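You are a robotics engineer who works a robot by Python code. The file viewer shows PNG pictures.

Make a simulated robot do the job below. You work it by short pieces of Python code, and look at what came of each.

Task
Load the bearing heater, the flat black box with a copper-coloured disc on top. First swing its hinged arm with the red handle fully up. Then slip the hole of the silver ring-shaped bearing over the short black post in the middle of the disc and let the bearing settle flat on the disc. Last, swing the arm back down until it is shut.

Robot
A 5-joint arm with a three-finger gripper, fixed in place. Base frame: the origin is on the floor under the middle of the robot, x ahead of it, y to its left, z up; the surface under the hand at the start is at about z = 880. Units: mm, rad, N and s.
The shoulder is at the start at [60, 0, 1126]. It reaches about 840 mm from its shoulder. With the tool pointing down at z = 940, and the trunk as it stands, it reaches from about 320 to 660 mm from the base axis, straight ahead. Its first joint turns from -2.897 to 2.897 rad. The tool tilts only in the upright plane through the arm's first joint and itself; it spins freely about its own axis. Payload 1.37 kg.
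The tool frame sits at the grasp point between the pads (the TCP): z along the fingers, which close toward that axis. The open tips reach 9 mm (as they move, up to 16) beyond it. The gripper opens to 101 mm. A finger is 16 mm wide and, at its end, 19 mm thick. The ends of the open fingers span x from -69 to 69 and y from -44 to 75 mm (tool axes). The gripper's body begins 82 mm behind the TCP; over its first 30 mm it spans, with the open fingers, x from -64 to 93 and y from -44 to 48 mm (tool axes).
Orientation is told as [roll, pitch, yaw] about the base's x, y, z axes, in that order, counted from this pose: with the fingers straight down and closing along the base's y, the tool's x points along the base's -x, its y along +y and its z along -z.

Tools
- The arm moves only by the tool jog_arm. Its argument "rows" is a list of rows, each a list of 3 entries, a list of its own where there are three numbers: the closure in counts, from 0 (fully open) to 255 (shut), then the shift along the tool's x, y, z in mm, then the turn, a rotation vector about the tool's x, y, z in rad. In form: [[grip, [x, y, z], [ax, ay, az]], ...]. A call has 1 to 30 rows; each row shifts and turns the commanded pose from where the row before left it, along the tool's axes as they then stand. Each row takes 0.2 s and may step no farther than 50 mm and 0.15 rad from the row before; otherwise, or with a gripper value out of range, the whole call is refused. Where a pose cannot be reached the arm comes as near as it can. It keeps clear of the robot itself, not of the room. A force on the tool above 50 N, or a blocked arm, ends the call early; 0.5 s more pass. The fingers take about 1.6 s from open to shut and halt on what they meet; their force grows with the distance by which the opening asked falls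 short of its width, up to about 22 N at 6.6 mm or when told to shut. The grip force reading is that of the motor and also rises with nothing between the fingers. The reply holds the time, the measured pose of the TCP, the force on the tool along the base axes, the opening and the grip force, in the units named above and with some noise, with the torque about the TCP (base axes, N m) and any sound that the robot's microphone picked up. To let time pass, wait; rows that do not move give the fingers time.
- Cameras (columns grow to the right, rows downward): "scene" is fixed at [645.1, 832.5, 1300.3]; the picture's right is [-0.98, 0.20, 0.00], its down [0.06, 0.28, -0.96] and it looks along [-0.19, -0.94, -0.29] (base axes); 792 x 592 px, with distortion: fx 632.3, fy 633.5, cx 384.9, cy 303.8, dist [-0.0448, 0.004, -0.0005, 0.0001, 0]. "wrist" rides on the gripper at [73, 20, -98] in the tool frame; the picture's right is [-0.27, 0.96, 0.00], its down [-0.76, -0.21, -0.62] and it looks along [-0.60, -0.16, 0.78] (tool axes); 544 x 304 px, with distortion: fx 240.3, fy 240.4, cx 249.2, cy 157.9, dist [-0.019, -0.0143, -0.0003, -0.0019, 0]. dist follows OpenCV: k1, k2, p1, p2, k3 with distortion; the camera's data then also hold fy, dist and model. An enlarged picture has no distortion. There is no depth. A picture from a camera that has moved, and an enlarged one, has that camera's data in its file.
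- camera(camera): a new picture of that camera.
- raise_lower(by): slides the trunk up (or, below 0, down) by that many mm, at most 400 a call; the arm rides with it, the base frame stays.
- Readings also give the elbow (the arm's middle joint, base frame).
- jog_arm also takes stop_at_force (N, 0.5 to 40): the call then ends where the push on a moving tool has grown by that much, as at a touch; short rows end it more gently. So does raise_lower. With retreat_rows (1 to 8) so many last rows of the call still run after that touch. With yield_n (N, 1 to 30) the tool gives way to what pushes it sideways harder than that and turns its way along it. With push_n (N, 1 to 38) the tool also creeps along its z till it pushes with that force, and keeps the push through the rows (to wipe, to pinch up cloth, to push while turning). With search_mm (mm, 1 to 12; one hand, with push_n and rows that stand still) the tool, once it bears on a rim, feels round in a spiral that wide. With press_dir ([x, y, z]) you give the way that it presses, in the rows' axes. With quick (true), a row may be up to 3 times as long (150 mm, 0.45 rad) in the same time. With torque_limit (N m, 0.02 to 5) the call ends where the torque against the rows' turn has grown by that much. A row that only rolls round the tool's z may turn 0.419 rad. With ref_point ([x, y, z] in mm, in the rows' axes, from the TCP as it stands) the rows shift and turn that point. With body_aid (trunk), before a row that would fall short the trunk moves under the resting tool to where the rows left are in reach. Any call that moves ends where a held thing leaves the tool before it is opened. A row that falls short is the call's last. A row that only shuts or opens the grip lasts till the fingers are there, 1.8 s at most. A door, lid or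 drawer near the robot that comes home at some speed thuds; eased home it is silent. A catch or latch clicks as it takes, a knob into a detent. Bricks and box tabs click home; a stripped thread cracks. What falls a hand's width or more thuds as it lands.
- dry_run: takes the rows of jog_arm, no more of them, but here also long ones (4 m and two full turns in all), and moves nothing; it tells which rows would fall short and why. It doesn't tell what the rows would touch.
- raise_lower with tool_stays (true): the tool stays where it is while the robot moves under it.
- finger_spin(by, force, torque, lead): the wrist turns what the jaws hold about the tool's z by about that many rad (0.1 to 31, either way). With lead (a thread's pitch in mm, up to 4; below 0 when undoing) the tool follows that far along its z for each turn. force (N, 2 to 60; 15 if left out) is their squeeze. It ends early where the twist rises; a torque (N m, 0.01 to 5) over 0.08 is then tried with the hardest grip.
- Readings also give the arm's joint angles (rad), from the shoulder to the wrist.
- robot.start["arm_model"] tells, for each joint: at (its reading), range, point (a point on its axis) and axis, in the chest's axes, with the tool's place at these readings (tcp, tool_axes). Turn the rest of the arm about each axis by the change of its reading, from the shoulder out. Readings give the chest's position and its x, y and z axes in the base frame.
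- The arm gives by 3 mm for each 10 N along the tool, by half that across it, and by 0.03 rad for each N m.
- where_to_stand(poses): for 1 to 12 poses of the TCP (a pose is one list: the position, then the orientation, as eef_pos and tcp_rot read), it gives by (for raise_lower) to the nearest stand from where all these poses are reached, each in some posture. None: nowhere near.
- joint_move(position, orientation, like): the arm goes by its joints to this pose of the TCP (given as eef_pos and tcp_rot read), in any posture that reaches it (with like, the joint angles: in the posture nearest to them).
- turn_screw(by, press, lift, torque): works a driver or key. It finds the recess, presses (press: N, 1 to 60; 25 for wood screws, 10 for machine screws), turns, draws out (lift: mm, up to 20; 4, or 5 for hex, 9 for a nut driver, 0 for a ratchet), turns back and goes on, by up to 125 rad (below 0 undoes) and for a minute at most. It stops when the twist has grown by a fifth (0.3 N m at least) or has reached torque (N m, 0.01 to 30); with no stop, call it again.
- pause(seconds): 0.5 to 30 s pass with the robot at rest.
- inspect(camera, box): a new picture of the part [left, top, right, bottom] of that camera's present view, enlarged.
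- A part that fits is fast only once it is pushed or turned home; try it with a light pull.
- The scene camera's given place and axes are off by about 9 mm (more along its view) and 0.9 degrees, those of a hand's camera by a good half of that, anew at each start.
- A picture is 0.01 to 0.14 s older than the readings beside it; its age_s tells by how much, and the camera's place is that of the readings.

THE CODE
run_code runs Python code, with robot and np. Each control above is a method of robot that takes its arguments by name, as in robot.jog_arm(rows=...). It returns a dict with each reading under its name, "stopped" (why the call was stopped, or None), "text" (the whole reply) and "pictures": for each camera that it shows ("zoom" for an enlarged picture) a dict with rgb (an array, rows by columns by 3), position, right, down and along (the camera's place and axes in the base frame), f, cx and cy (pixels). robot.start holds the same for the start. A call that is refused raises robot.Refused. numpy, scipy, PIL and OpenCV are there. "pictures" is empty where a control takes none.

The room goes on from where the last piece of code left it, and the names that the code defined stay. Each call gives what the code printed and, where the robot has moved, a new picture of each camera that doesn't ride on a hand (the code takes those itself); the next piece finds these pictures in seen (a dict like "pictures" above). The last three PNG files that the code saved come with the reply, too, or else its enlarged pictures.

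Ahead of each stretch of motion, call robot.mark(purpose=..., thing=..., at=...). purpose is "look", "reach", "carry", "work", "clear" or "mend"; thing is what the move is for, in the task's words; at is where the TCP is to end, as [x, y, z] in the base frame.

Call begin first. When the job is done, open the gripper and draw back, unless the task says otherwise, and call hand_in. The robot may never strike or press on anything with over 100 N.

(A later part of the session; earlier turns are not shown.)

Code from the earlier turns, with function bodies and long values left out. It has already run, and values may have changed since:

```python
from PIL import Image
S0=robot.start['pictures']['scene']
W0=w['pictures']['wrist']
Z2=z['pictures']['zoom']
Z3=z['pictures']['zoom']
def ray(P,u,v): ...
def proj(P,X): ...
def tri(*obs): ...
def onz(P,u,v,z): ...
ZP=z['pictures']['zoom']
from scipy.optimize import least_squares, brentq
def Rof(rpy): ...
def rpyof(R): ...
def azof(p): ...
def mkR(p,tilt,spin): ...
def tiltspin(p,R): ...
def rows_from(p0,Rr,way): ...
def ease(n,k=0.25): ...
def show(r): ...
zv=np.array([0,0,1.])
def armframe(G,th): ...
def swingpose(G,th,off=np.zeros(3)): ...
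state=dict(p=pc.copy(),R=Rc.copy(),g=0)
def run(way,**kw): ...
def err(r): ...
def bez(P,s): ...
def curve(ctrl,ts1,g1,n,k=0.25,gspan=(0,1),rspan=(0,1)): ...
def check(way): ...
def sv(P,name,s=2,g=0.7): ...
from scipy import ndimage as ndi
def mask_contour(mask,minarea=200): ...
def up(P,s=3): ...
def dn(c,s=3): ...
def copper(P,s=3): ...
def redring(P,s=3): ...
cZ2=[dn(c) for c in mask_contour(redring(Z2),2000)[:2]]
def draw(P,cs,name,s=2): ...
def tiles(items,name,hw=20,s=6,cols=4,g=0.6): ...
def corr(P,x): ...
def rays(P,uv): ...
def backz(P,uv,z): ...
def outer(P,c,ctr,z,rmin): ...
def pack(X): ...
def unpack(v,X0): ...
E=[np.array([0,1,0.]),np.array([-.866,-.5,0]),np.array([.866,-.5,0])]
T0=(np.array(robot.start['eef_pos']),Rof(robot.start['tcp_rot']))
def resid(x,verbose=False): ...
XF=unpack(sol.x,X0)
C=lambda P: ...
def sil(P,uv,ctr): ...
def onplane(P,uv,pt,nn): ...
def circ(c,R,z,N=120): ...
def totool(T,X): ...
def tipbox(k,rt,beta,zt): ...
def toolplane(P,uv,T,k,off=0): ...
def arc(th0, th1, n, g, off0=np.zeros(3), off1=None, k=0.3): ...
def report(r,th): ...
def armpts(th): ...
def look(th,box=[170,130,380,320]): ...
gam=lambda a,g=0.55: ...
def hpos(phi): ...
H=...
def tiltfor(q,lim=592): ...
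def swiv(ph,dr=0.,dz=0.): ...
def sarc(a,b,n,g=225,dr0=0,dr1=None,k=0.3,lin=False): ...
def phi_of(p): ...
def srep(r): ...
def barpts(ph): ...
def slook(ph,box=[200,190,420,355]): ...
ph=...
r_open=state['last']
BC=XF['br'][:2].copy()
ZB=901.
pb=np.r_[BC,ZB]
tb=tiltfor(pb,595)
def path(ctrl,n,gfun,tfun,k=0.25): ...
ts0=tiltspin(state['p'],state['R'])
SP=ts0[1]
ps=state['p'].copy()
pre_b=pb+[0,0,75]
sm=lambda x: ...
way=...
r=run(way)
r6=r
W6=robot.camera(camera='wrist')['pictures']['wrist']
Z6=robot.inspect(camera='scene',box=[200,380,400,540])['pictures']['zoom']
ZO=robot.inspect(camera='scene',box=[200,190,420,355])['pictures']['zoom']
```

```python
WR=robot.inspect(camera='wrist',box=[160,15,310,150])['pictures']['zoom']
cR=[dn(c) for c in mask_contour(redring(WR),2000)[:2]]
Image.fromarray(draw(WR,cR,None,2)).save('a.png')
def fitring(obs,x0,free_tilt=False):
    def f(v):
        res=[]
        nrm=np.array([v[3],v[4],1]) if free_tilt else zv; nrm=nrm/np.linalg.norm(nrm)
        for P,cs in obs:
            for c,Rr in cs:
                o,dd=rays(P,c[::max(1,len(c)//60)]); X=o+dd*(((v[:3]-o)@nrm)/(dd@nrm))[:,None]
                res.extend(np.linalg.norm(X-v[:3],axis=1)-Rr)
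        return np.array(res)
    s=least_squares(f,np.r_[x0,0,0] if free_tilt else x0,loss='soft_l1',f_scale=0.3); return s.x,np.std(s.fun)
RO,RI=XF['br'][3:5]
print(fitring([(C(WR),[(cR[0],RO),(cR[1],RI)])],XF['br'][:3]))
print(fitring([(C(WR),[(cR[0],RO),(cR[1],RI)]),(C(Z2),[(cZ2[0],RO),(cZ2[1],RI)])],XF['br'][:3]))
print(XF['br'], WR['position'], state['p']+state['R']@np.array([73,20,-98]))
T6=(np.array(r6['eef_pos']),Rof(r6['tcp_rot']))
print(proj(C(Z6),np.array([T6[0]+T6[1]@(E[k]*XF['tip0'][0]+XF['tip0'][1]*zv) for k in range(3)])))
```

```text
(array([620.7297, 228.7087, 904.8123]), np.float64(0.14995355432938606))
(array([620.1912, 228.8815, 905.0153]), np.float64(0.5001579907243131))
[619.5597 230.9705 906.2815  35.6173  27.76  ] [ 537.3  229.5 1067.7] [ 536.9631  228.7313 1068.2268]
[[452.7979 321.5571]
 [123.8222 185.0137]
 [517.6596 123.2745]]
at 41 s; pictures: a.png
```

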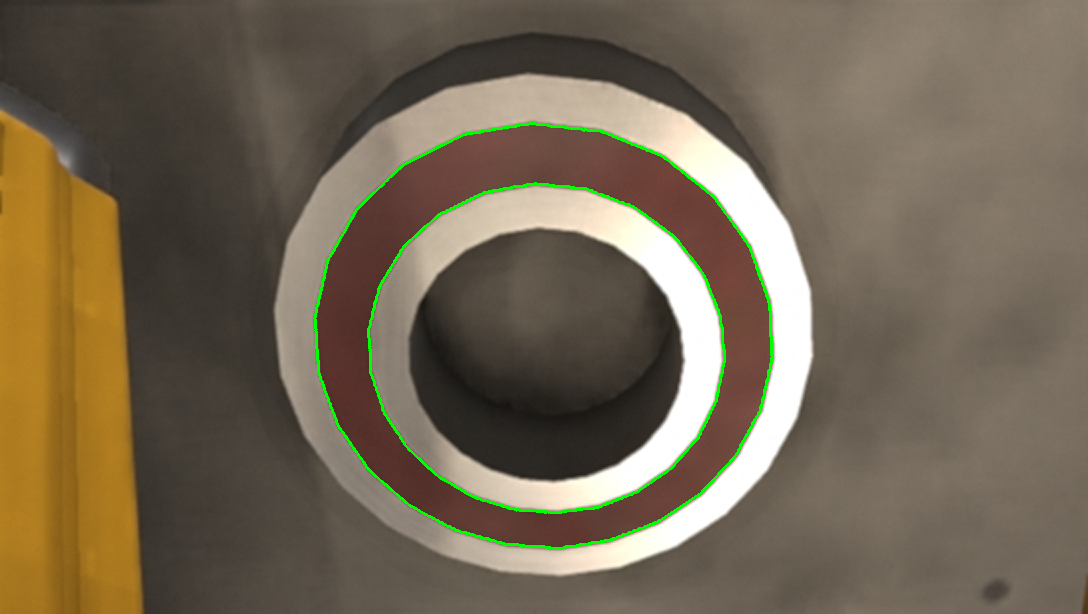

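```python
pb=np.array([620.3,228.4,901.]); tb=np.radians(2.6)
way=curve([pb+[0,0,40],pb],(tb,SP),0,8,k=0.4); Rb=way[-1][2]
way+=[(140,pb,Rb)]*3
check(way)
robot.mark(purpose='reach',thing='bearing',at=[float(x) for x in pb])
r=run(way); print(r['text'],err(r)); r7=r
W7=robot.camera(camera='wrist')['pictures']['wrist']; Image.fromarray(W7['rgb']).resize((1088,608),Image.BICUBIC).save('a.png')
Z7=robot.inspect(camera='scene',box=[200,400,400,550])['pictures']['zoom']; sv(Z7,'b.png',1)
```

```text
11 rows; max step 13.1 0.006 every row is in reach
time_s: 44.9
eef_pos: [618.9, 229.1, 899.7]
tcp_rot: [0.004, -0.043, 0.259]
ft_force: [-0.6, 0.5, -1.2]
mean force: [0.21, 1.01, 0.57]
wrist_torque: [0.01, -0.06, 0.04]
gripper_width: 76.5
gripper_force: 21.2
joint angles: [-0.387, 1.271, 0.0, 0.651, 0.0, 1.175, 0.129]
elbow: [369.2, 127.0, 1192.8]
joints allow a turn about the tool's z of: [2.793, -3.142]
trunk travel left (down, up): [-525.0, 65.0]
chest position: [0.6, 2.2, 1127.0]
chest axes: [[1.0, 0.0, -0.0005], [0.0, 1.0, -0.0015], [0.0005, 0.0015, 1.0]] (array([-1.4,  0.7, -1.3]), array([-0.0024,  0.0014,  0.0041]))
at 45 s; pictures: scene, a.png, b.png
```

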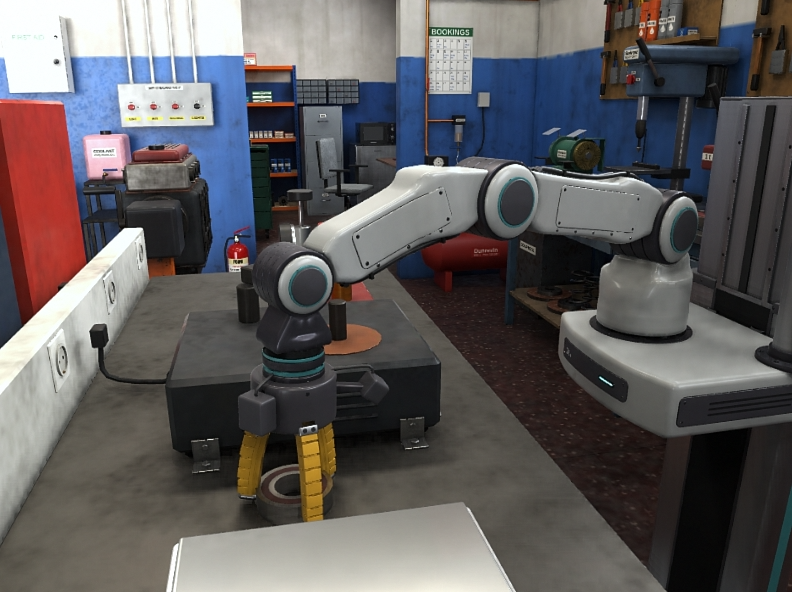

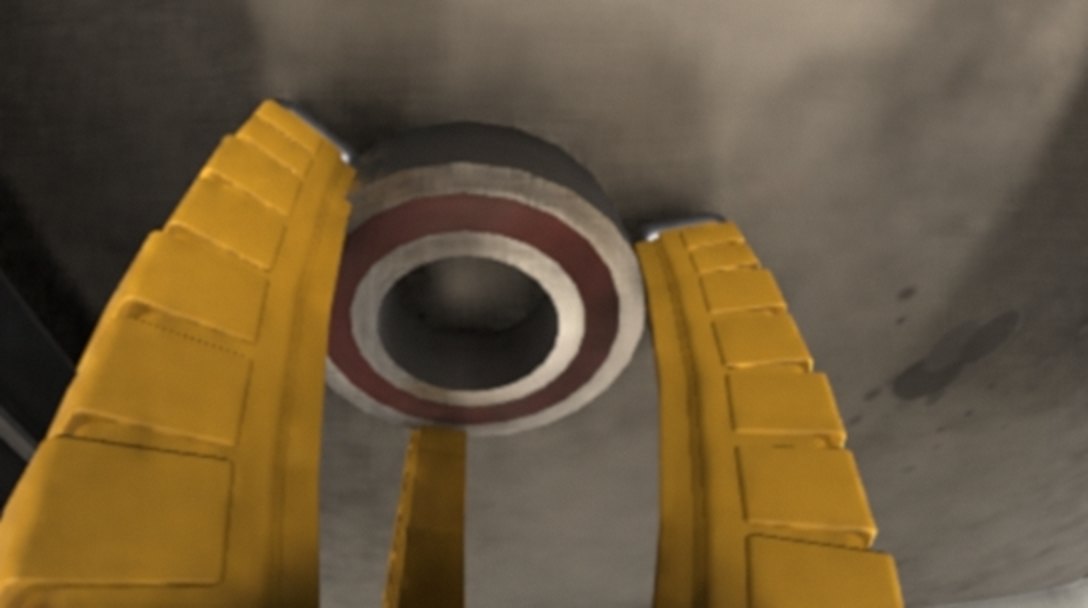

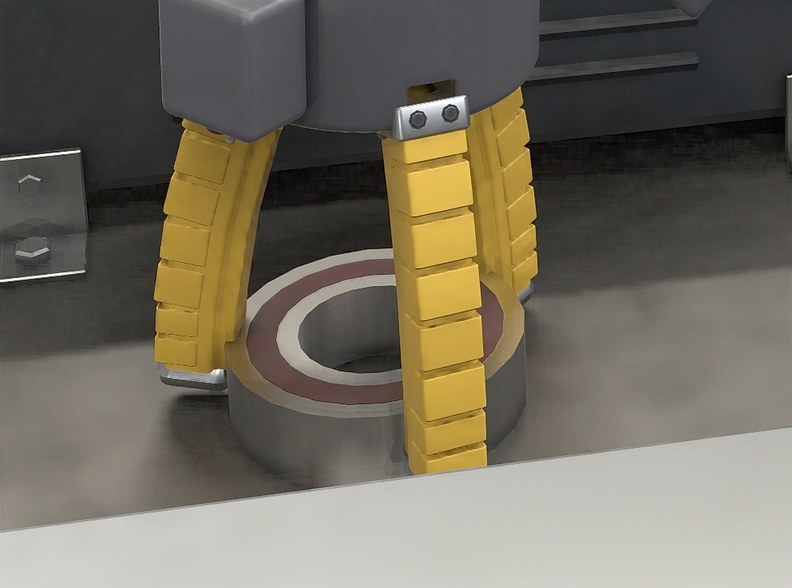

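```python
def ring_in_tool(save=None):
    Wp=robot.inspect(camera='wrist',box=[150,65,335,235])['pictures']['zoom']
    im=up(Wp); R_,G_,B_=im[...,0],im[...,1],im[...,2]
    m=redring(Wp)&(G_/(R_+1)>0.3)&(B_/(G_+1)>0.78)
    lab,nl=ndi.label(m); sz=ndi.sum(m,lab,range(1,nl+1)); m=lab==(1+np.argmax(sz))
    cs=np.vstack([dn(c) for c in mask_contour(m,500)])
    Q=C(Wp); Bm=np.stack([Wp['right'],Wp['down'],Wp['along']],1); Bt=np.stack([W0['right'],W0['down'],W0['along']],1)
    Rt=Bm@np.linalg.inv(Bt)@T0[1]; pt=np.array(Wp['position'])-Rt@np.array([73,20,-98])
    x=np.r_[pt+Rt@np.array([0,0,-4.]),0,0]
    for tol in (3,1.2,0.7):
        nrm=np.r_[x[3:5],1]; o,dd=rays(Q,cs); X=o+dd*(((x[:3]-o)@nrm)/(dd@nrm))[:,None]; rr=np.linalg.norm(X-x[:3],axis=1)
        co,ci=cs[abs(rr-RO)<tol],cs[abs(rr-RI)<tol]
        x,s=fitring([(Q,[(co,RO),(ci,RI)])],x[:3],True)
    if save: Image.fromarray(draw(Wp,[co,ci],None,2)).save(save)
    nrm=np.r_[x[3:5],1]; nrm/=np.linalg.norm(nrm)
    return dict(c=x[:3].round(1),tilt=np.degrees(x[3:5]).round(1),ct=(Rt.T@(x[:3]-pt)).round(1),nt=(Rt.T@nrm).round(3),s=round(s,2),n=(len(co),len(ci)))
I0=ring_in_tool(); print(I0)
post=XF['post']; p_place=np.r_[post,994+19.]
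robot.mark(purpose='carry',thing='bearing',at=[float(x) for x in p_place])
q=pb+[0,0,25]
r=run(curve([q],(np.radians(2.9),SP),140,4,k=0.5)); show(r)
I1=ring_in_tool('a.png'); print(I1)
if r['stopped'] is None and abs(I1['ct'][2]-I0['ct'][2])<2.5 and r['gripper_force']>15:
    hov=np.r_[post,1082.]
    way=path([np.r_[pb[:2],1080],np.r_[pb[:2]-[15,10],1105],np.r_[post+[10,40],1100],np.r_[post,1100],hov],16,lambda s,q:140,lambda s,q:(max(tiltfor(q,599),tb+np.radians(1.8)*np.sin(np.pi*min(1,s/0.7))),SP),k=0.3)
    print([tuple(int(x) for x in w[1]) for w in way]); check(way)
    r=run(way); show(r); print(err(r)); r8=r
    I2=ring_in_tool('a.png'); print(I2)
Z8=robot.inspect(camera='scene',box=[255,235,425,362])['pictures']['zoom']; sv(Z8,'b.png',1)
```

```text
{'c': array([618.8, 226.2, 905. ]), 'tilt': array([0., 0.]), 'ct': array([ 0.4, -2.6, -4. ]), 'nt': array([-0.044,  0.004, -0.999]), 's': np.float64(0.21), 'n': (1739, 1645)}
{'stopped': None, 'time_s': 46.2, 'eef_pos': [618.3, 229.2, 926.7], 'tcp_rot': [0.006, -0.055, 0.259], 'ft_force': [-0.3, 0.1, -3.1], 'wrist_torque': [-0.01, 0.02, -0.01], 'gripper_width': 76.4, 'gripper_force': 20.6, 'joint angles': [-0.387, 1.218, 0.0, 0.67, 0.0, 1.197, 0.129], 'chest position': [0.9, 2.3, 1127.0]}
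{'c': array([619.2, 226.7, 929.7]), 'tilt': array([-0.1, -0.1]), 'ct': array([ 0.4, -2.6, -3.8]), 'nt': array([-0.05 ,  0.002, -0.999]), 's': np.float64(0.21), 'n': (1692, 1586)}
[(620, 228, 930), (620, 228, 943), (619, 227, 963), (618, 226, 989), (616, 222, 1016), (611, 213, 1042), (604, 197, 1063), (595, 176, 1078), (585, 152, 1088), (575, 126, 1093), (566, 100, 1096), (556, 74, 1096), (548, 50, 1095), (542, 31, 1092), (539, 21, 1086), (539, 19, 1082)]
16 rows; max step 27.8 0.047 every row is in reach
{'stopped': None, 'time_s': 49.7, 'eef_pos': [538.6, 19.2, 1081.0], 'tcp_rot': [0.006, -0.045, -0.084], 'ft_force': [-0.7, -0.2, -4.2], 'wrist_torque': [-0.01, -0.02, 0.0], 'gripper_width': 75.7, 'gripper_force': 21.3, 'joint angles': [-0.038, 0.572, 0.0, 1.414, 0.0, 1.108, 0.122], 'chest position': [1.7, 0.0, 1126.2]}
(array([-0.6, -0.7, -1. ]), array([ 0.    , -0.    ,  0.0066]))
{'c': array([ 537.2,   16.3, 1087.8]), 'tilt': array([ 0.3, -0.2]), 'ct': array([ 0.4, -2.6, -3.8]), 'nt': array([-0.05 ,  0.001, -0.999]), 's': np.float64(0.23), 'n': (1711, 1535)}
at 50 s; pictures: scene, a.png, b.png
```

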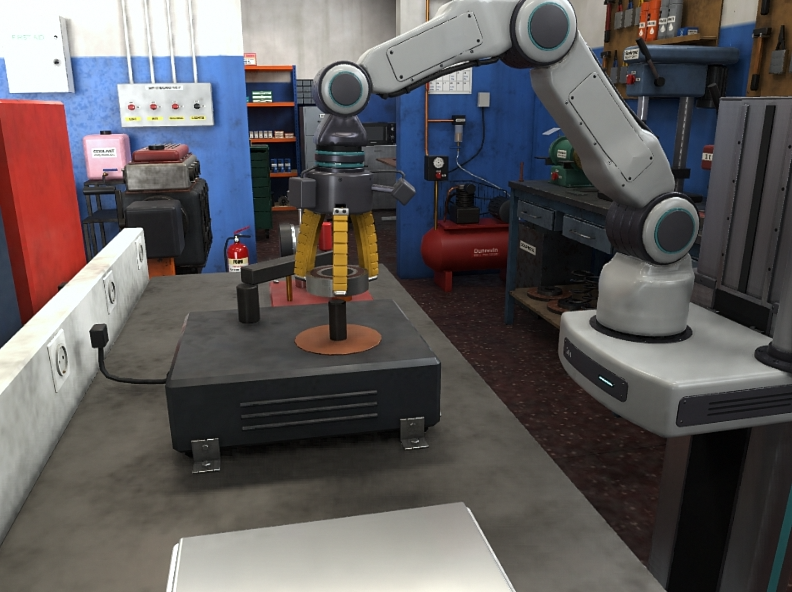

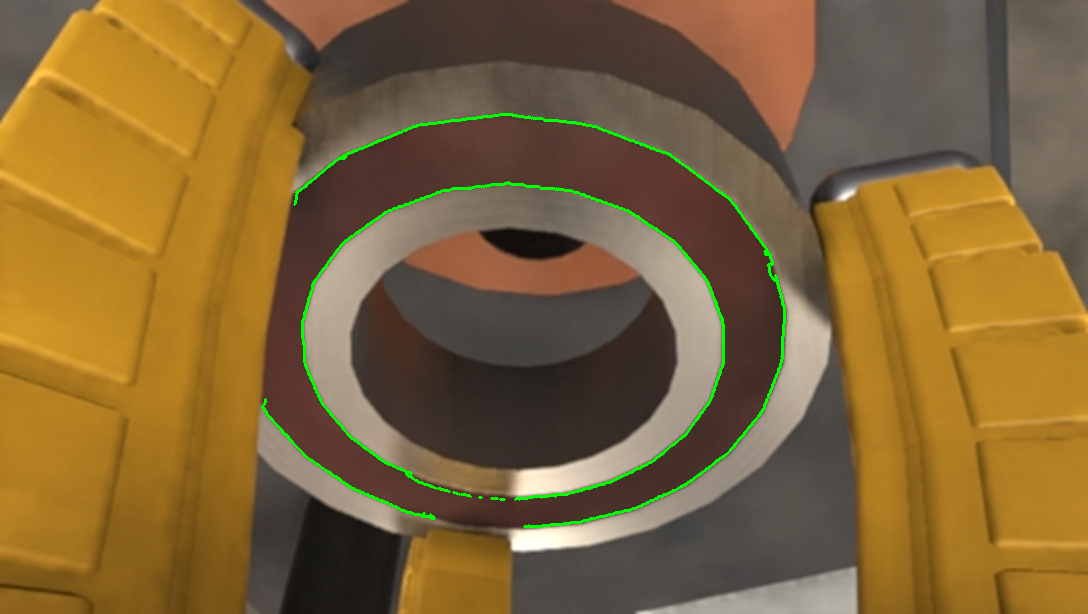

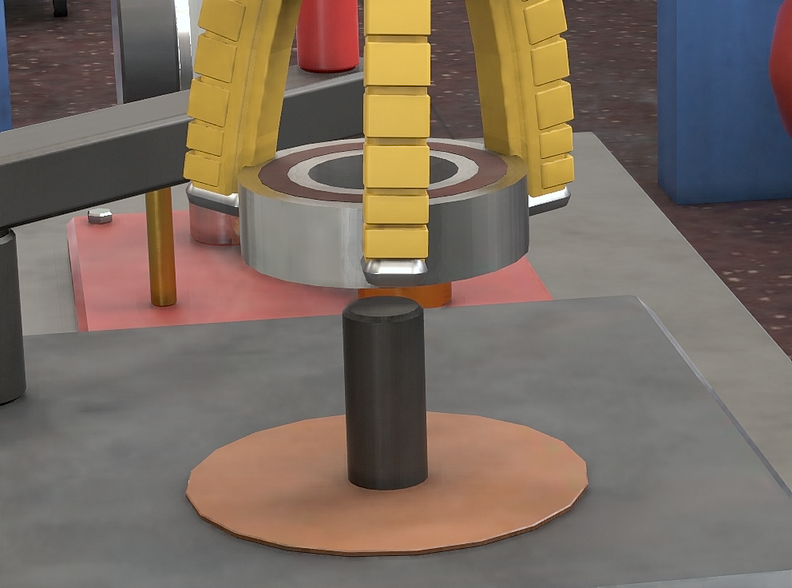

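```python
xy=post+np.array([1.0,3.0])
way=curve([np.r_[xy,1070],np.r_[xy,1019]],(np.radians(2.7),SP),140,7,k=0.4)
r=run(way); show(r)
if r['stopped'] is None and r['ft_force'][2]<-2:
    way=[(140,np.r_[xy,z],state['R'].copy()) for z in (1016,1013.5,1011.5,1009.5,1007.5)]
    r=run(way,stop_at_force=4); print(r['text'])
I3=ring_in_tool('a.png'); print(I3)
Z9=robot.inspect(camera='scene',box=[272,275,404,374])['pictures']['zoom']; sv(Z9,'b.png',1)
```

```text
{'stopped': None, 'time_s': 51.5, 'eef_pos': [539.6, 22.0, 1016.7], 'tcp_rot': [0.006, -0.045, -0.084], 'ft_force': [0.4, 0.5, -4.3], 'wrist_torque': [0.01, -0.02, -0.02], 'gripper_width': 75.7, 'gripper_force': 21.1, 'joint angles': [-0.045, 0.651, 0.0, 1.525, 0.0, 0.92, 0.129], 'chest position': [1.7, 0.0, 1126.2]}
time_s: 53.2
eef_pos: [541.0, 23.6, 1008.7]
tcp_rot: [0.006, -0.047, -0.083]
ft_force: [-0.3, -0.5, -1.7]
wrist_torque: [-0.07, -0.05, 0.02]
gripper_width: 76.3
gripper_force: 20.4
joint angles: [-0.045, 0.663, 0.0, 1.534, 0.0, 0.897, 0.129]
elbow: [294.8, 10.0, 1369.9]
joints allow a turn about the tool's z of: [2.793, -3.142]
trunk travel left (down, up): [-525.0, 65.0]
chest position: [1.5, 0.1, 1126.2]
chest axes: [[1.0, 0.0001, -0.0003], [-0.0001, 1.0, -0.0008], [0.0003, 0.0008, 1.0]]
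stopped in row 5: the force on the tool changed by as much as was asked; the commanded pose now lies on the row's line, as far along as the tool got
{'c': array([ 538.8,   19.8, 1015. ]), 'tilt': array([ 0.3, -0.1]), 'ct': array([ 0.5, -2.6, -4.1]), 'nt': array([-0.05 ,  0.003, -0.999]), 's': np.float64(0.2), 'n': (1168, 1219)}
at 53 s; pictures: scene, a.png, b.png
```

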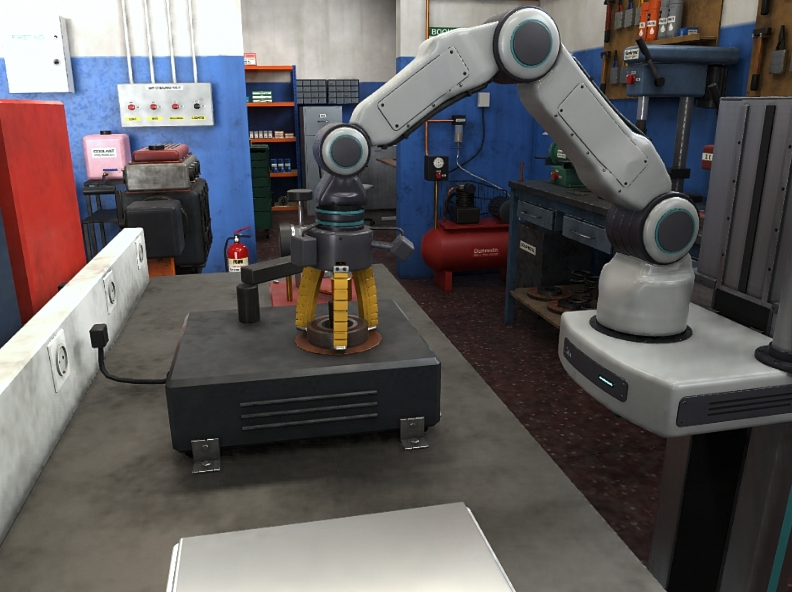

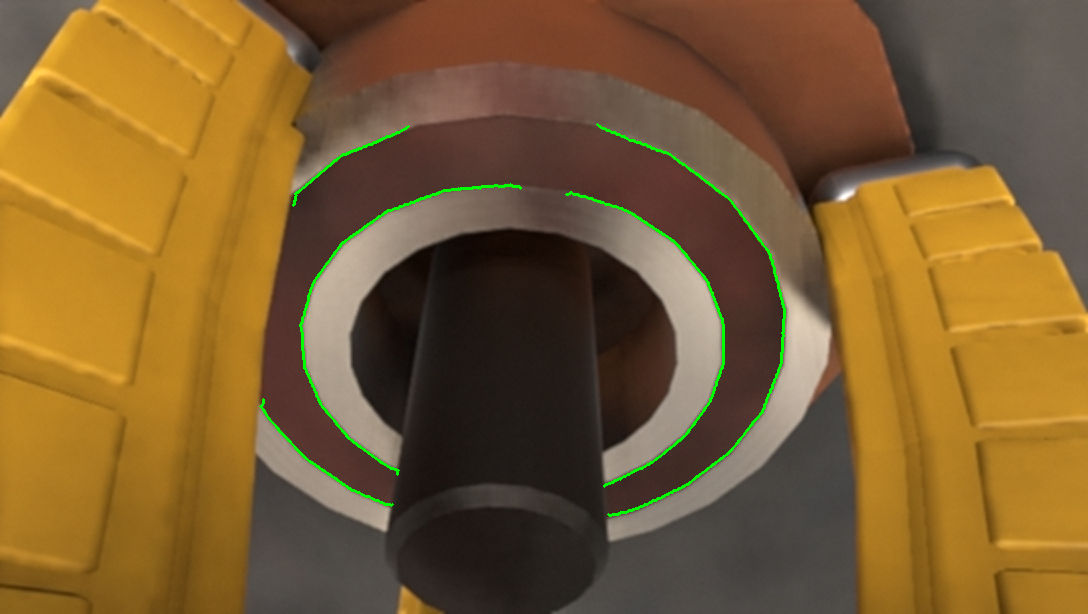

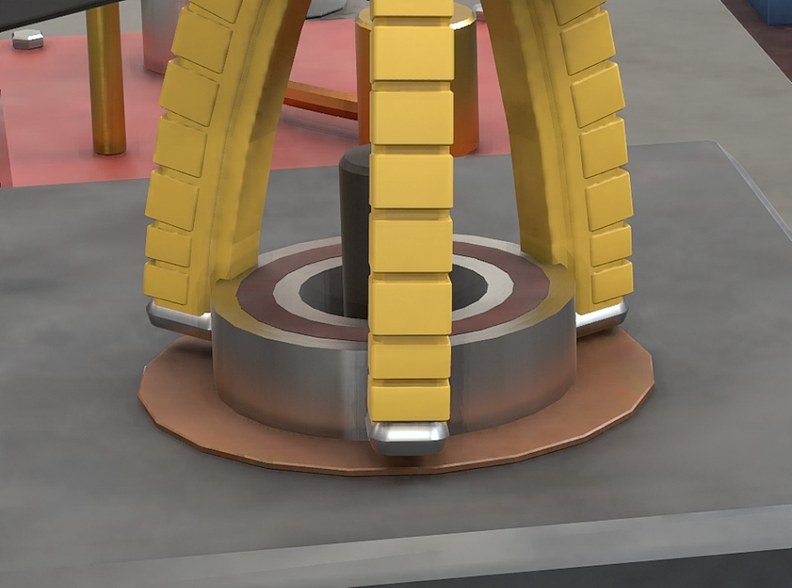

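```python
ps=state['p'].copy(); state['R']=mkR(ps,np.radians(2.7),SP)
robot.mark(purpose='clear',thing='bearing',at=[float(x) for x in ps])
r=run([(15,ps,state['R'].copy())]); print(r['gripper_width'],r['ft_force'],r['time_s'])
ph_=np.array([531.,-188.7,1103.]); preh=ph_+[0,0,42]
way=path([ps+[0,0,130],ps+[0,-5,170],[535,-110,1175],ph_+[0,0,85],preh],15,lambda s,q:15+95*sm((s-0.35)/0.45),lambda s,q:(np.radians(2.7)*(1-sm((s-0.15)/0.6)),SP),k=0.3)
print([(int(w[0]),)+tuple(int(x) for x in w[1]) for w in way]); check(way)
robot.mark(purpose='reach',thing='red handle of the hinged arm',at=[float(x) for x in ph_])
r=run(way); show(r); print(err(r))
W10=robot.camera(camera='wrist')['pictures']['wrist']
hc=circ(ph_,11,1116,40)
Image.fromarray(draw(W10,[proj(C(W10),hc)],None,2)).save('a.png')
Z10=robot.inspect(camera='scene',box=[200,190,420,365])['pictures']['zoom']
Image.fromarray(draw(Z10,[proj(C(Z10),barpts(80.2))],None,1)).save('b.png')
```

```text
92.5 [0.0, 0.3, 0.6] 54.3
[(15, 540, 23, 1013), (15, 540, 23, 1028), (15, 540, 22, 1050), (15, 540, 20, 1077), (15, 540, 14, 1106), (15, 540, 0, 1131), (28, 539, -20, 1150), (52, 537, -47, 1162), (78, 536, -75, 1169), (100, 535, -104, 1173), (109, 533, -133, 1173), (110, 532, -160, 1170), (110, 531, -180, 1162), (110, 531, -188, 1150), (110, 531, -188, 1145)]
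15 rows; max step 29.1 0.059 every row is in reach
{'stopped': None, 'time_s': 57.9, 'eef_pos': [531.0, -189.6, 1145.6], 'tcp_rot': [-0.001, 0.003, -0.514], 'ft_force': [-0.4, 0.3, -0.7], 'wrist_torque': [-0.07, 0.0, -0.01], 'gripper_width': 55.9, 'gripper_force': 2.6, 'joint angles': [0.384, 0.693, 0.0, 0.948, 0.0, 1.503, 0.127], 'chest position': [-0.1, 1.4, 1125.6]}
(array([ 0. , -0.9,  0.6]), array([ 0.0006,  0.0031, -0.0011]))
at 58 s; pictures: scene, a.png, b.png
```

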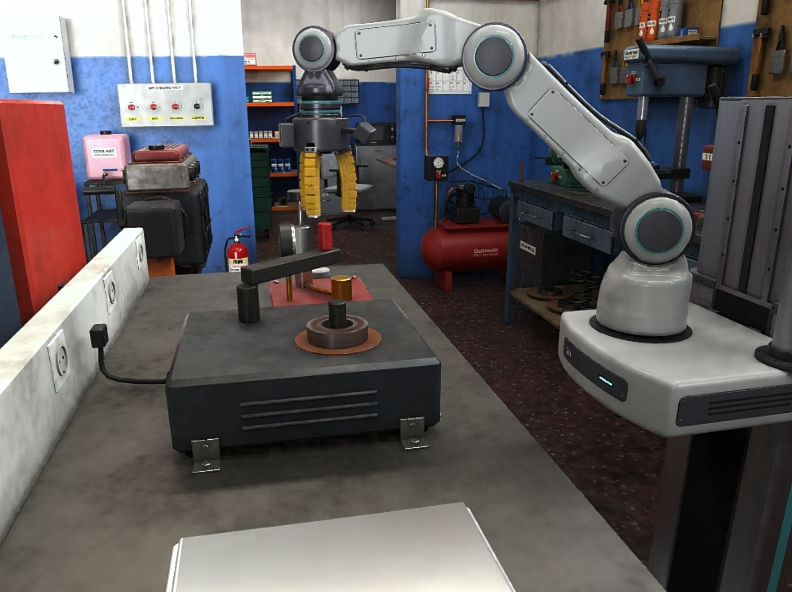

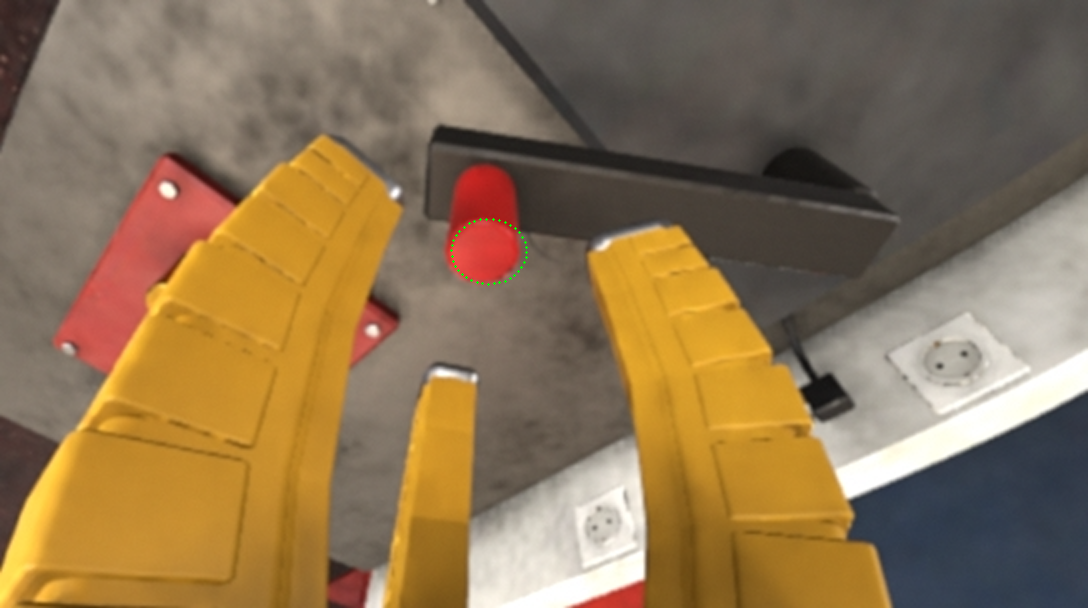

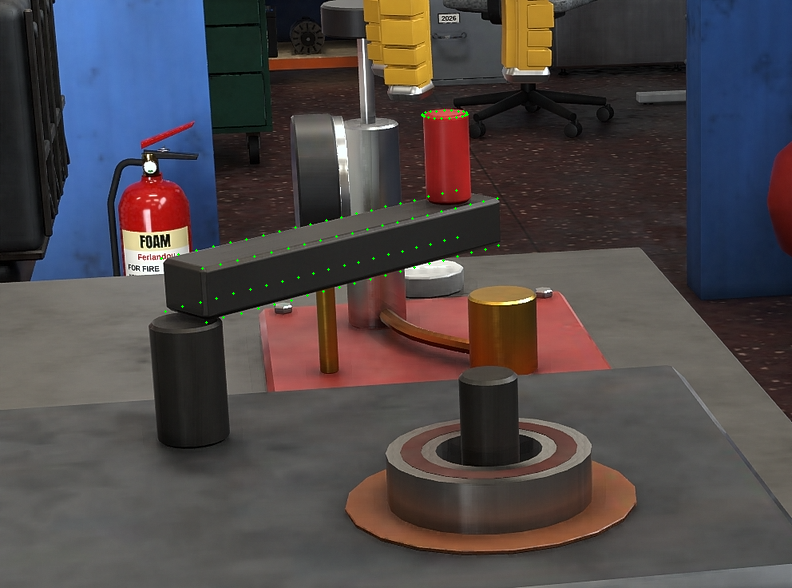

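```python
pg2=np.array([530.4,-189.0,1103.])
way=curve([pg2+[0,0,20],pg2],(0,SP),125,6,k=0.4); Rh=way[-1][2]; way+=[(225,pg2,Rh)]*2
robot.mark(purpose='reach',thing='red handle of the hinged arm',at=[float(x) for x in pg2])
r=run(way); ph=srep(r)
phg=phi_of(pg2); Lg=np.linalg.norm(pg2[:2]-H['c']); print(phg,Lg)
H['yaw0']=SP+azof(pg2)-np.radians(phg)
if r['gripper_force']>15 and np.linalg.norm(r['ft_force'][:2])<10:
    robot.mark(purpose='work',thing='hinged arm with the red handle',at=[float(x) for x in swiv(0)[0]])
    way=sarc(phg,6,17,dr0=Lg-162,dr1=0,k=0.3); check(way)
    r=run(way); ph=srep(r)
    if r['stopped'] is None:
        r=run(sarc(6,-3,9,lin=True),stop_at_force=6); ph=srep(r); print(r['text'])
ZP3=robot.inspect(camera='scene',box=[272,240,412,360])['pictures']['zoom']
Image.fromarray(gam(np.hstack([ZP['rgb'],ZP3['rgb']]))).save('a.png')
```

```text
phi 80.6 None F rad,tan,z [-2.9 -0.2  2.3] tq [0.02, -0.02, -0.01] w 14.6 23.2 err (array([ 0. , -0.6,  1.1]), array([-0.0015, -0.0026,  0.0019])) t 61.4 []
80.43848411801893 162.6329019602112
17 rows; max step 15.8 0.098 every row is in reach
phi 6.8 None F rad,tan,z [-3.1  1.8  1.2] tq [-0.05, 0.02, -0.12] w 14.9 19.2 err (array([-0.4, -2.4,  0.3]), array([-0.0007, -0.0029, -0.0009])) t 65.1 []
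phi -0.1 stopped in row 9: the force on the tool changed by as much as was asked; the commanded pose now lies on the row's line, as far along as the tool got F rad,tan,z [-3.6  1.7  1.7] tq [-0.08, 0.02, 0.01] w 15.5 19.4 err (array([0., 0., 0.]), array([0., 0., 0.])) t 67.5 []
time_s: 67.5
eef_pos: [541.2, 19.0, 1102.4]
tcp_rot: [-0.004, -0.001, -1.952]
ft_force: [1.5, -3.7, 1.7]
wrist_torque: [-0.08, 0.02, 0.01]
gripper_width: 15.5
gripper_force: 19.4
joint angles: [-0.04, 0.599, 0.0, 1.279, 0.0, 1.265, 1.995]
elbow: [277.7, 8.8, 1387.7]
joints allow a turn about the tool's z of: [0.873, -4.887]
trunk travel left (down, up): [-525.0, 65.0]
chest position: [0.0, 1.6, 1125.6]
chest axes: [[1.0, 0.0003, -0.0003], [-0.0003, 1.0, -0.0003], [0.0003, 0.0003, 1.0]]
stopped in row 9: the force on the tool changed by as much as was asked; the commanded pose now lies on the row's line, as far along as the tool got
at 68 s; pictures: scene, a.png
```

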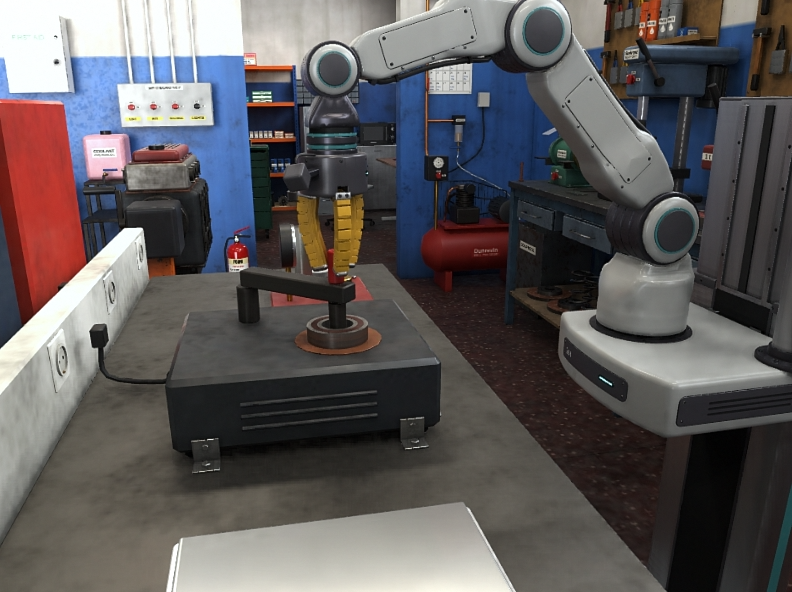

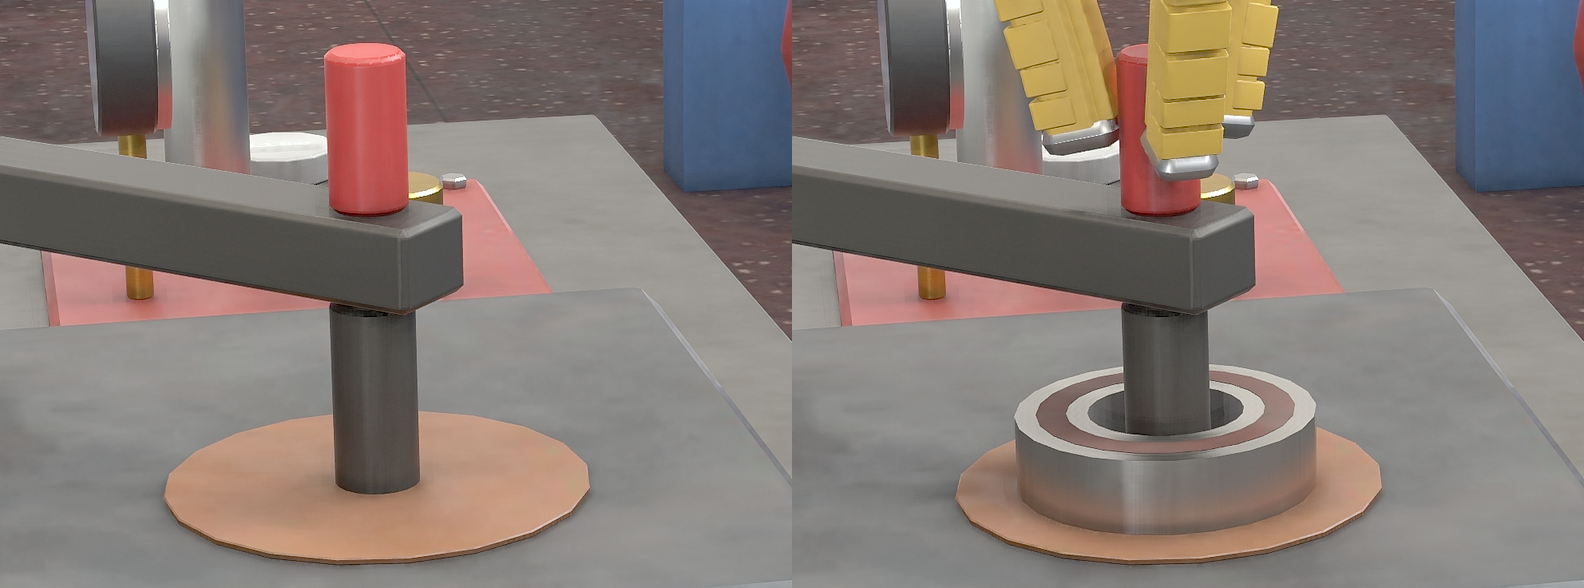

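```python
ps=state['p'].copy(); spn=tiltspin(ps,state['R'])[1]; state['R']=mkR(ps,0,spn)
pe=np.array([490.,25,1235])
robot.mark(purpose='clear',thing='red handle of the hinged arm',at=[float(x) for x in pe])
r=run([(120,ps,state['R'].copy())])
way=curve([ps+[0,0,80],ps+[0,0,110],pe],(0,spn),0,9,k=0.35,gspan=(0.1,0.8))
r=run(way); show(r)
ZP4=robot.inspect(camera='scene',box=[272,240,412,360])['pictures']['zoom']
Image.fromarray(gam(np.hstack([ZP['rgb'],ZP4['rgb']]))).save('a.png')
Wf=robot.camera(camera='wrist')['pictures']['wrist']; Image.fromarray(Wf['rgb']).resize((1088,608),Image.BICUBIC).save('b.png')
def redc(P):
    im=P['rgb'].astype(float)[30:220,300:440]; m=(im[...,0]>1.9*im[...,1])&(im[...,0]>70); m[120:,110:]=0
    return np.array(ndi.center_of_mass(m)).round(1), np.where(m[70])[0][[0,-1]]
print(redc(ZP),redc(ZP4))
```

```text
{'stopped': None, 'time_s': 71.2, 'eef_pos': [487.9, 28.0, 1234.9], 'tcp_rot': [0.0, -0.003, -1.93], 'ft_force': [0.3, 0.3, -0.3], 'wrist_torque': [-0.02, 0.0, -0.01], 'gripper_width': 98.7, 'gripper_force': 0.0, 'joint angles': [-0.063, 0.417, 0.0, 1.096, 0.0, 1.628, 1.993], 'chest position': [0.3, 0.3, 1126.6]}
(array([97.1, 66.3]), array([ 25, 106])) (array([97. , 66.3]), array([ 25, 106]))
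at 71 s; pictures: scene, a.png, b.png
```

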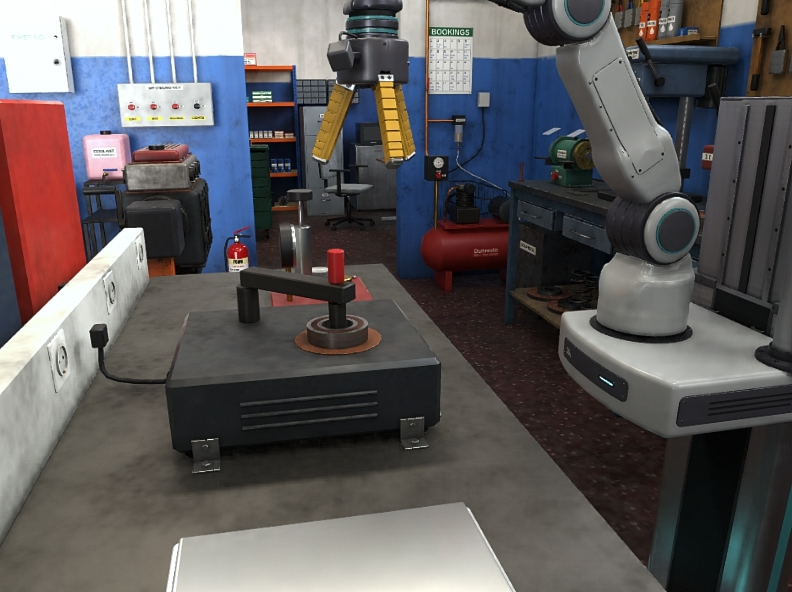

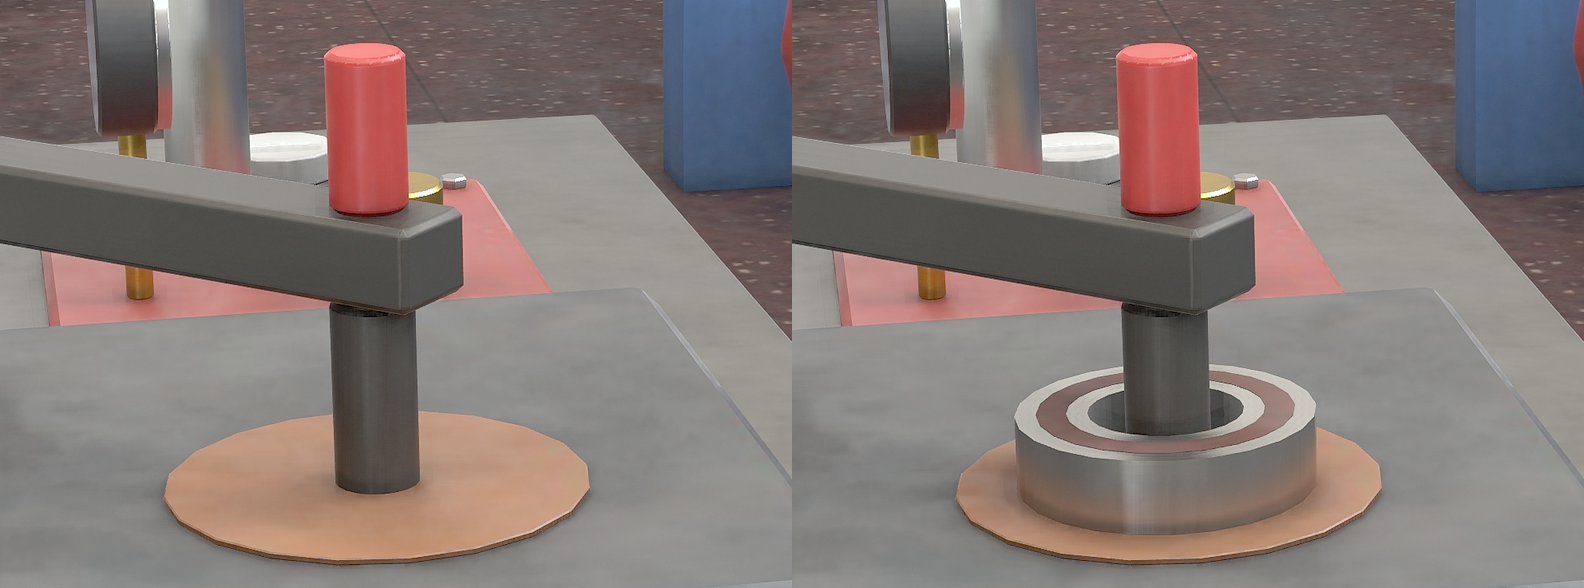

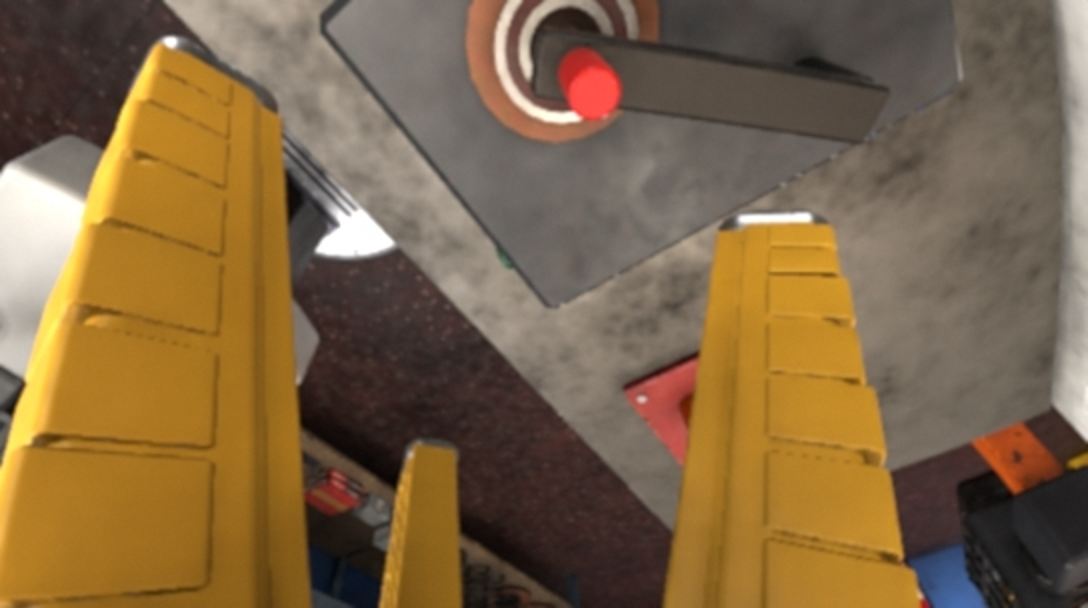

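Request:
hand_in()

```text
Handed in.
```

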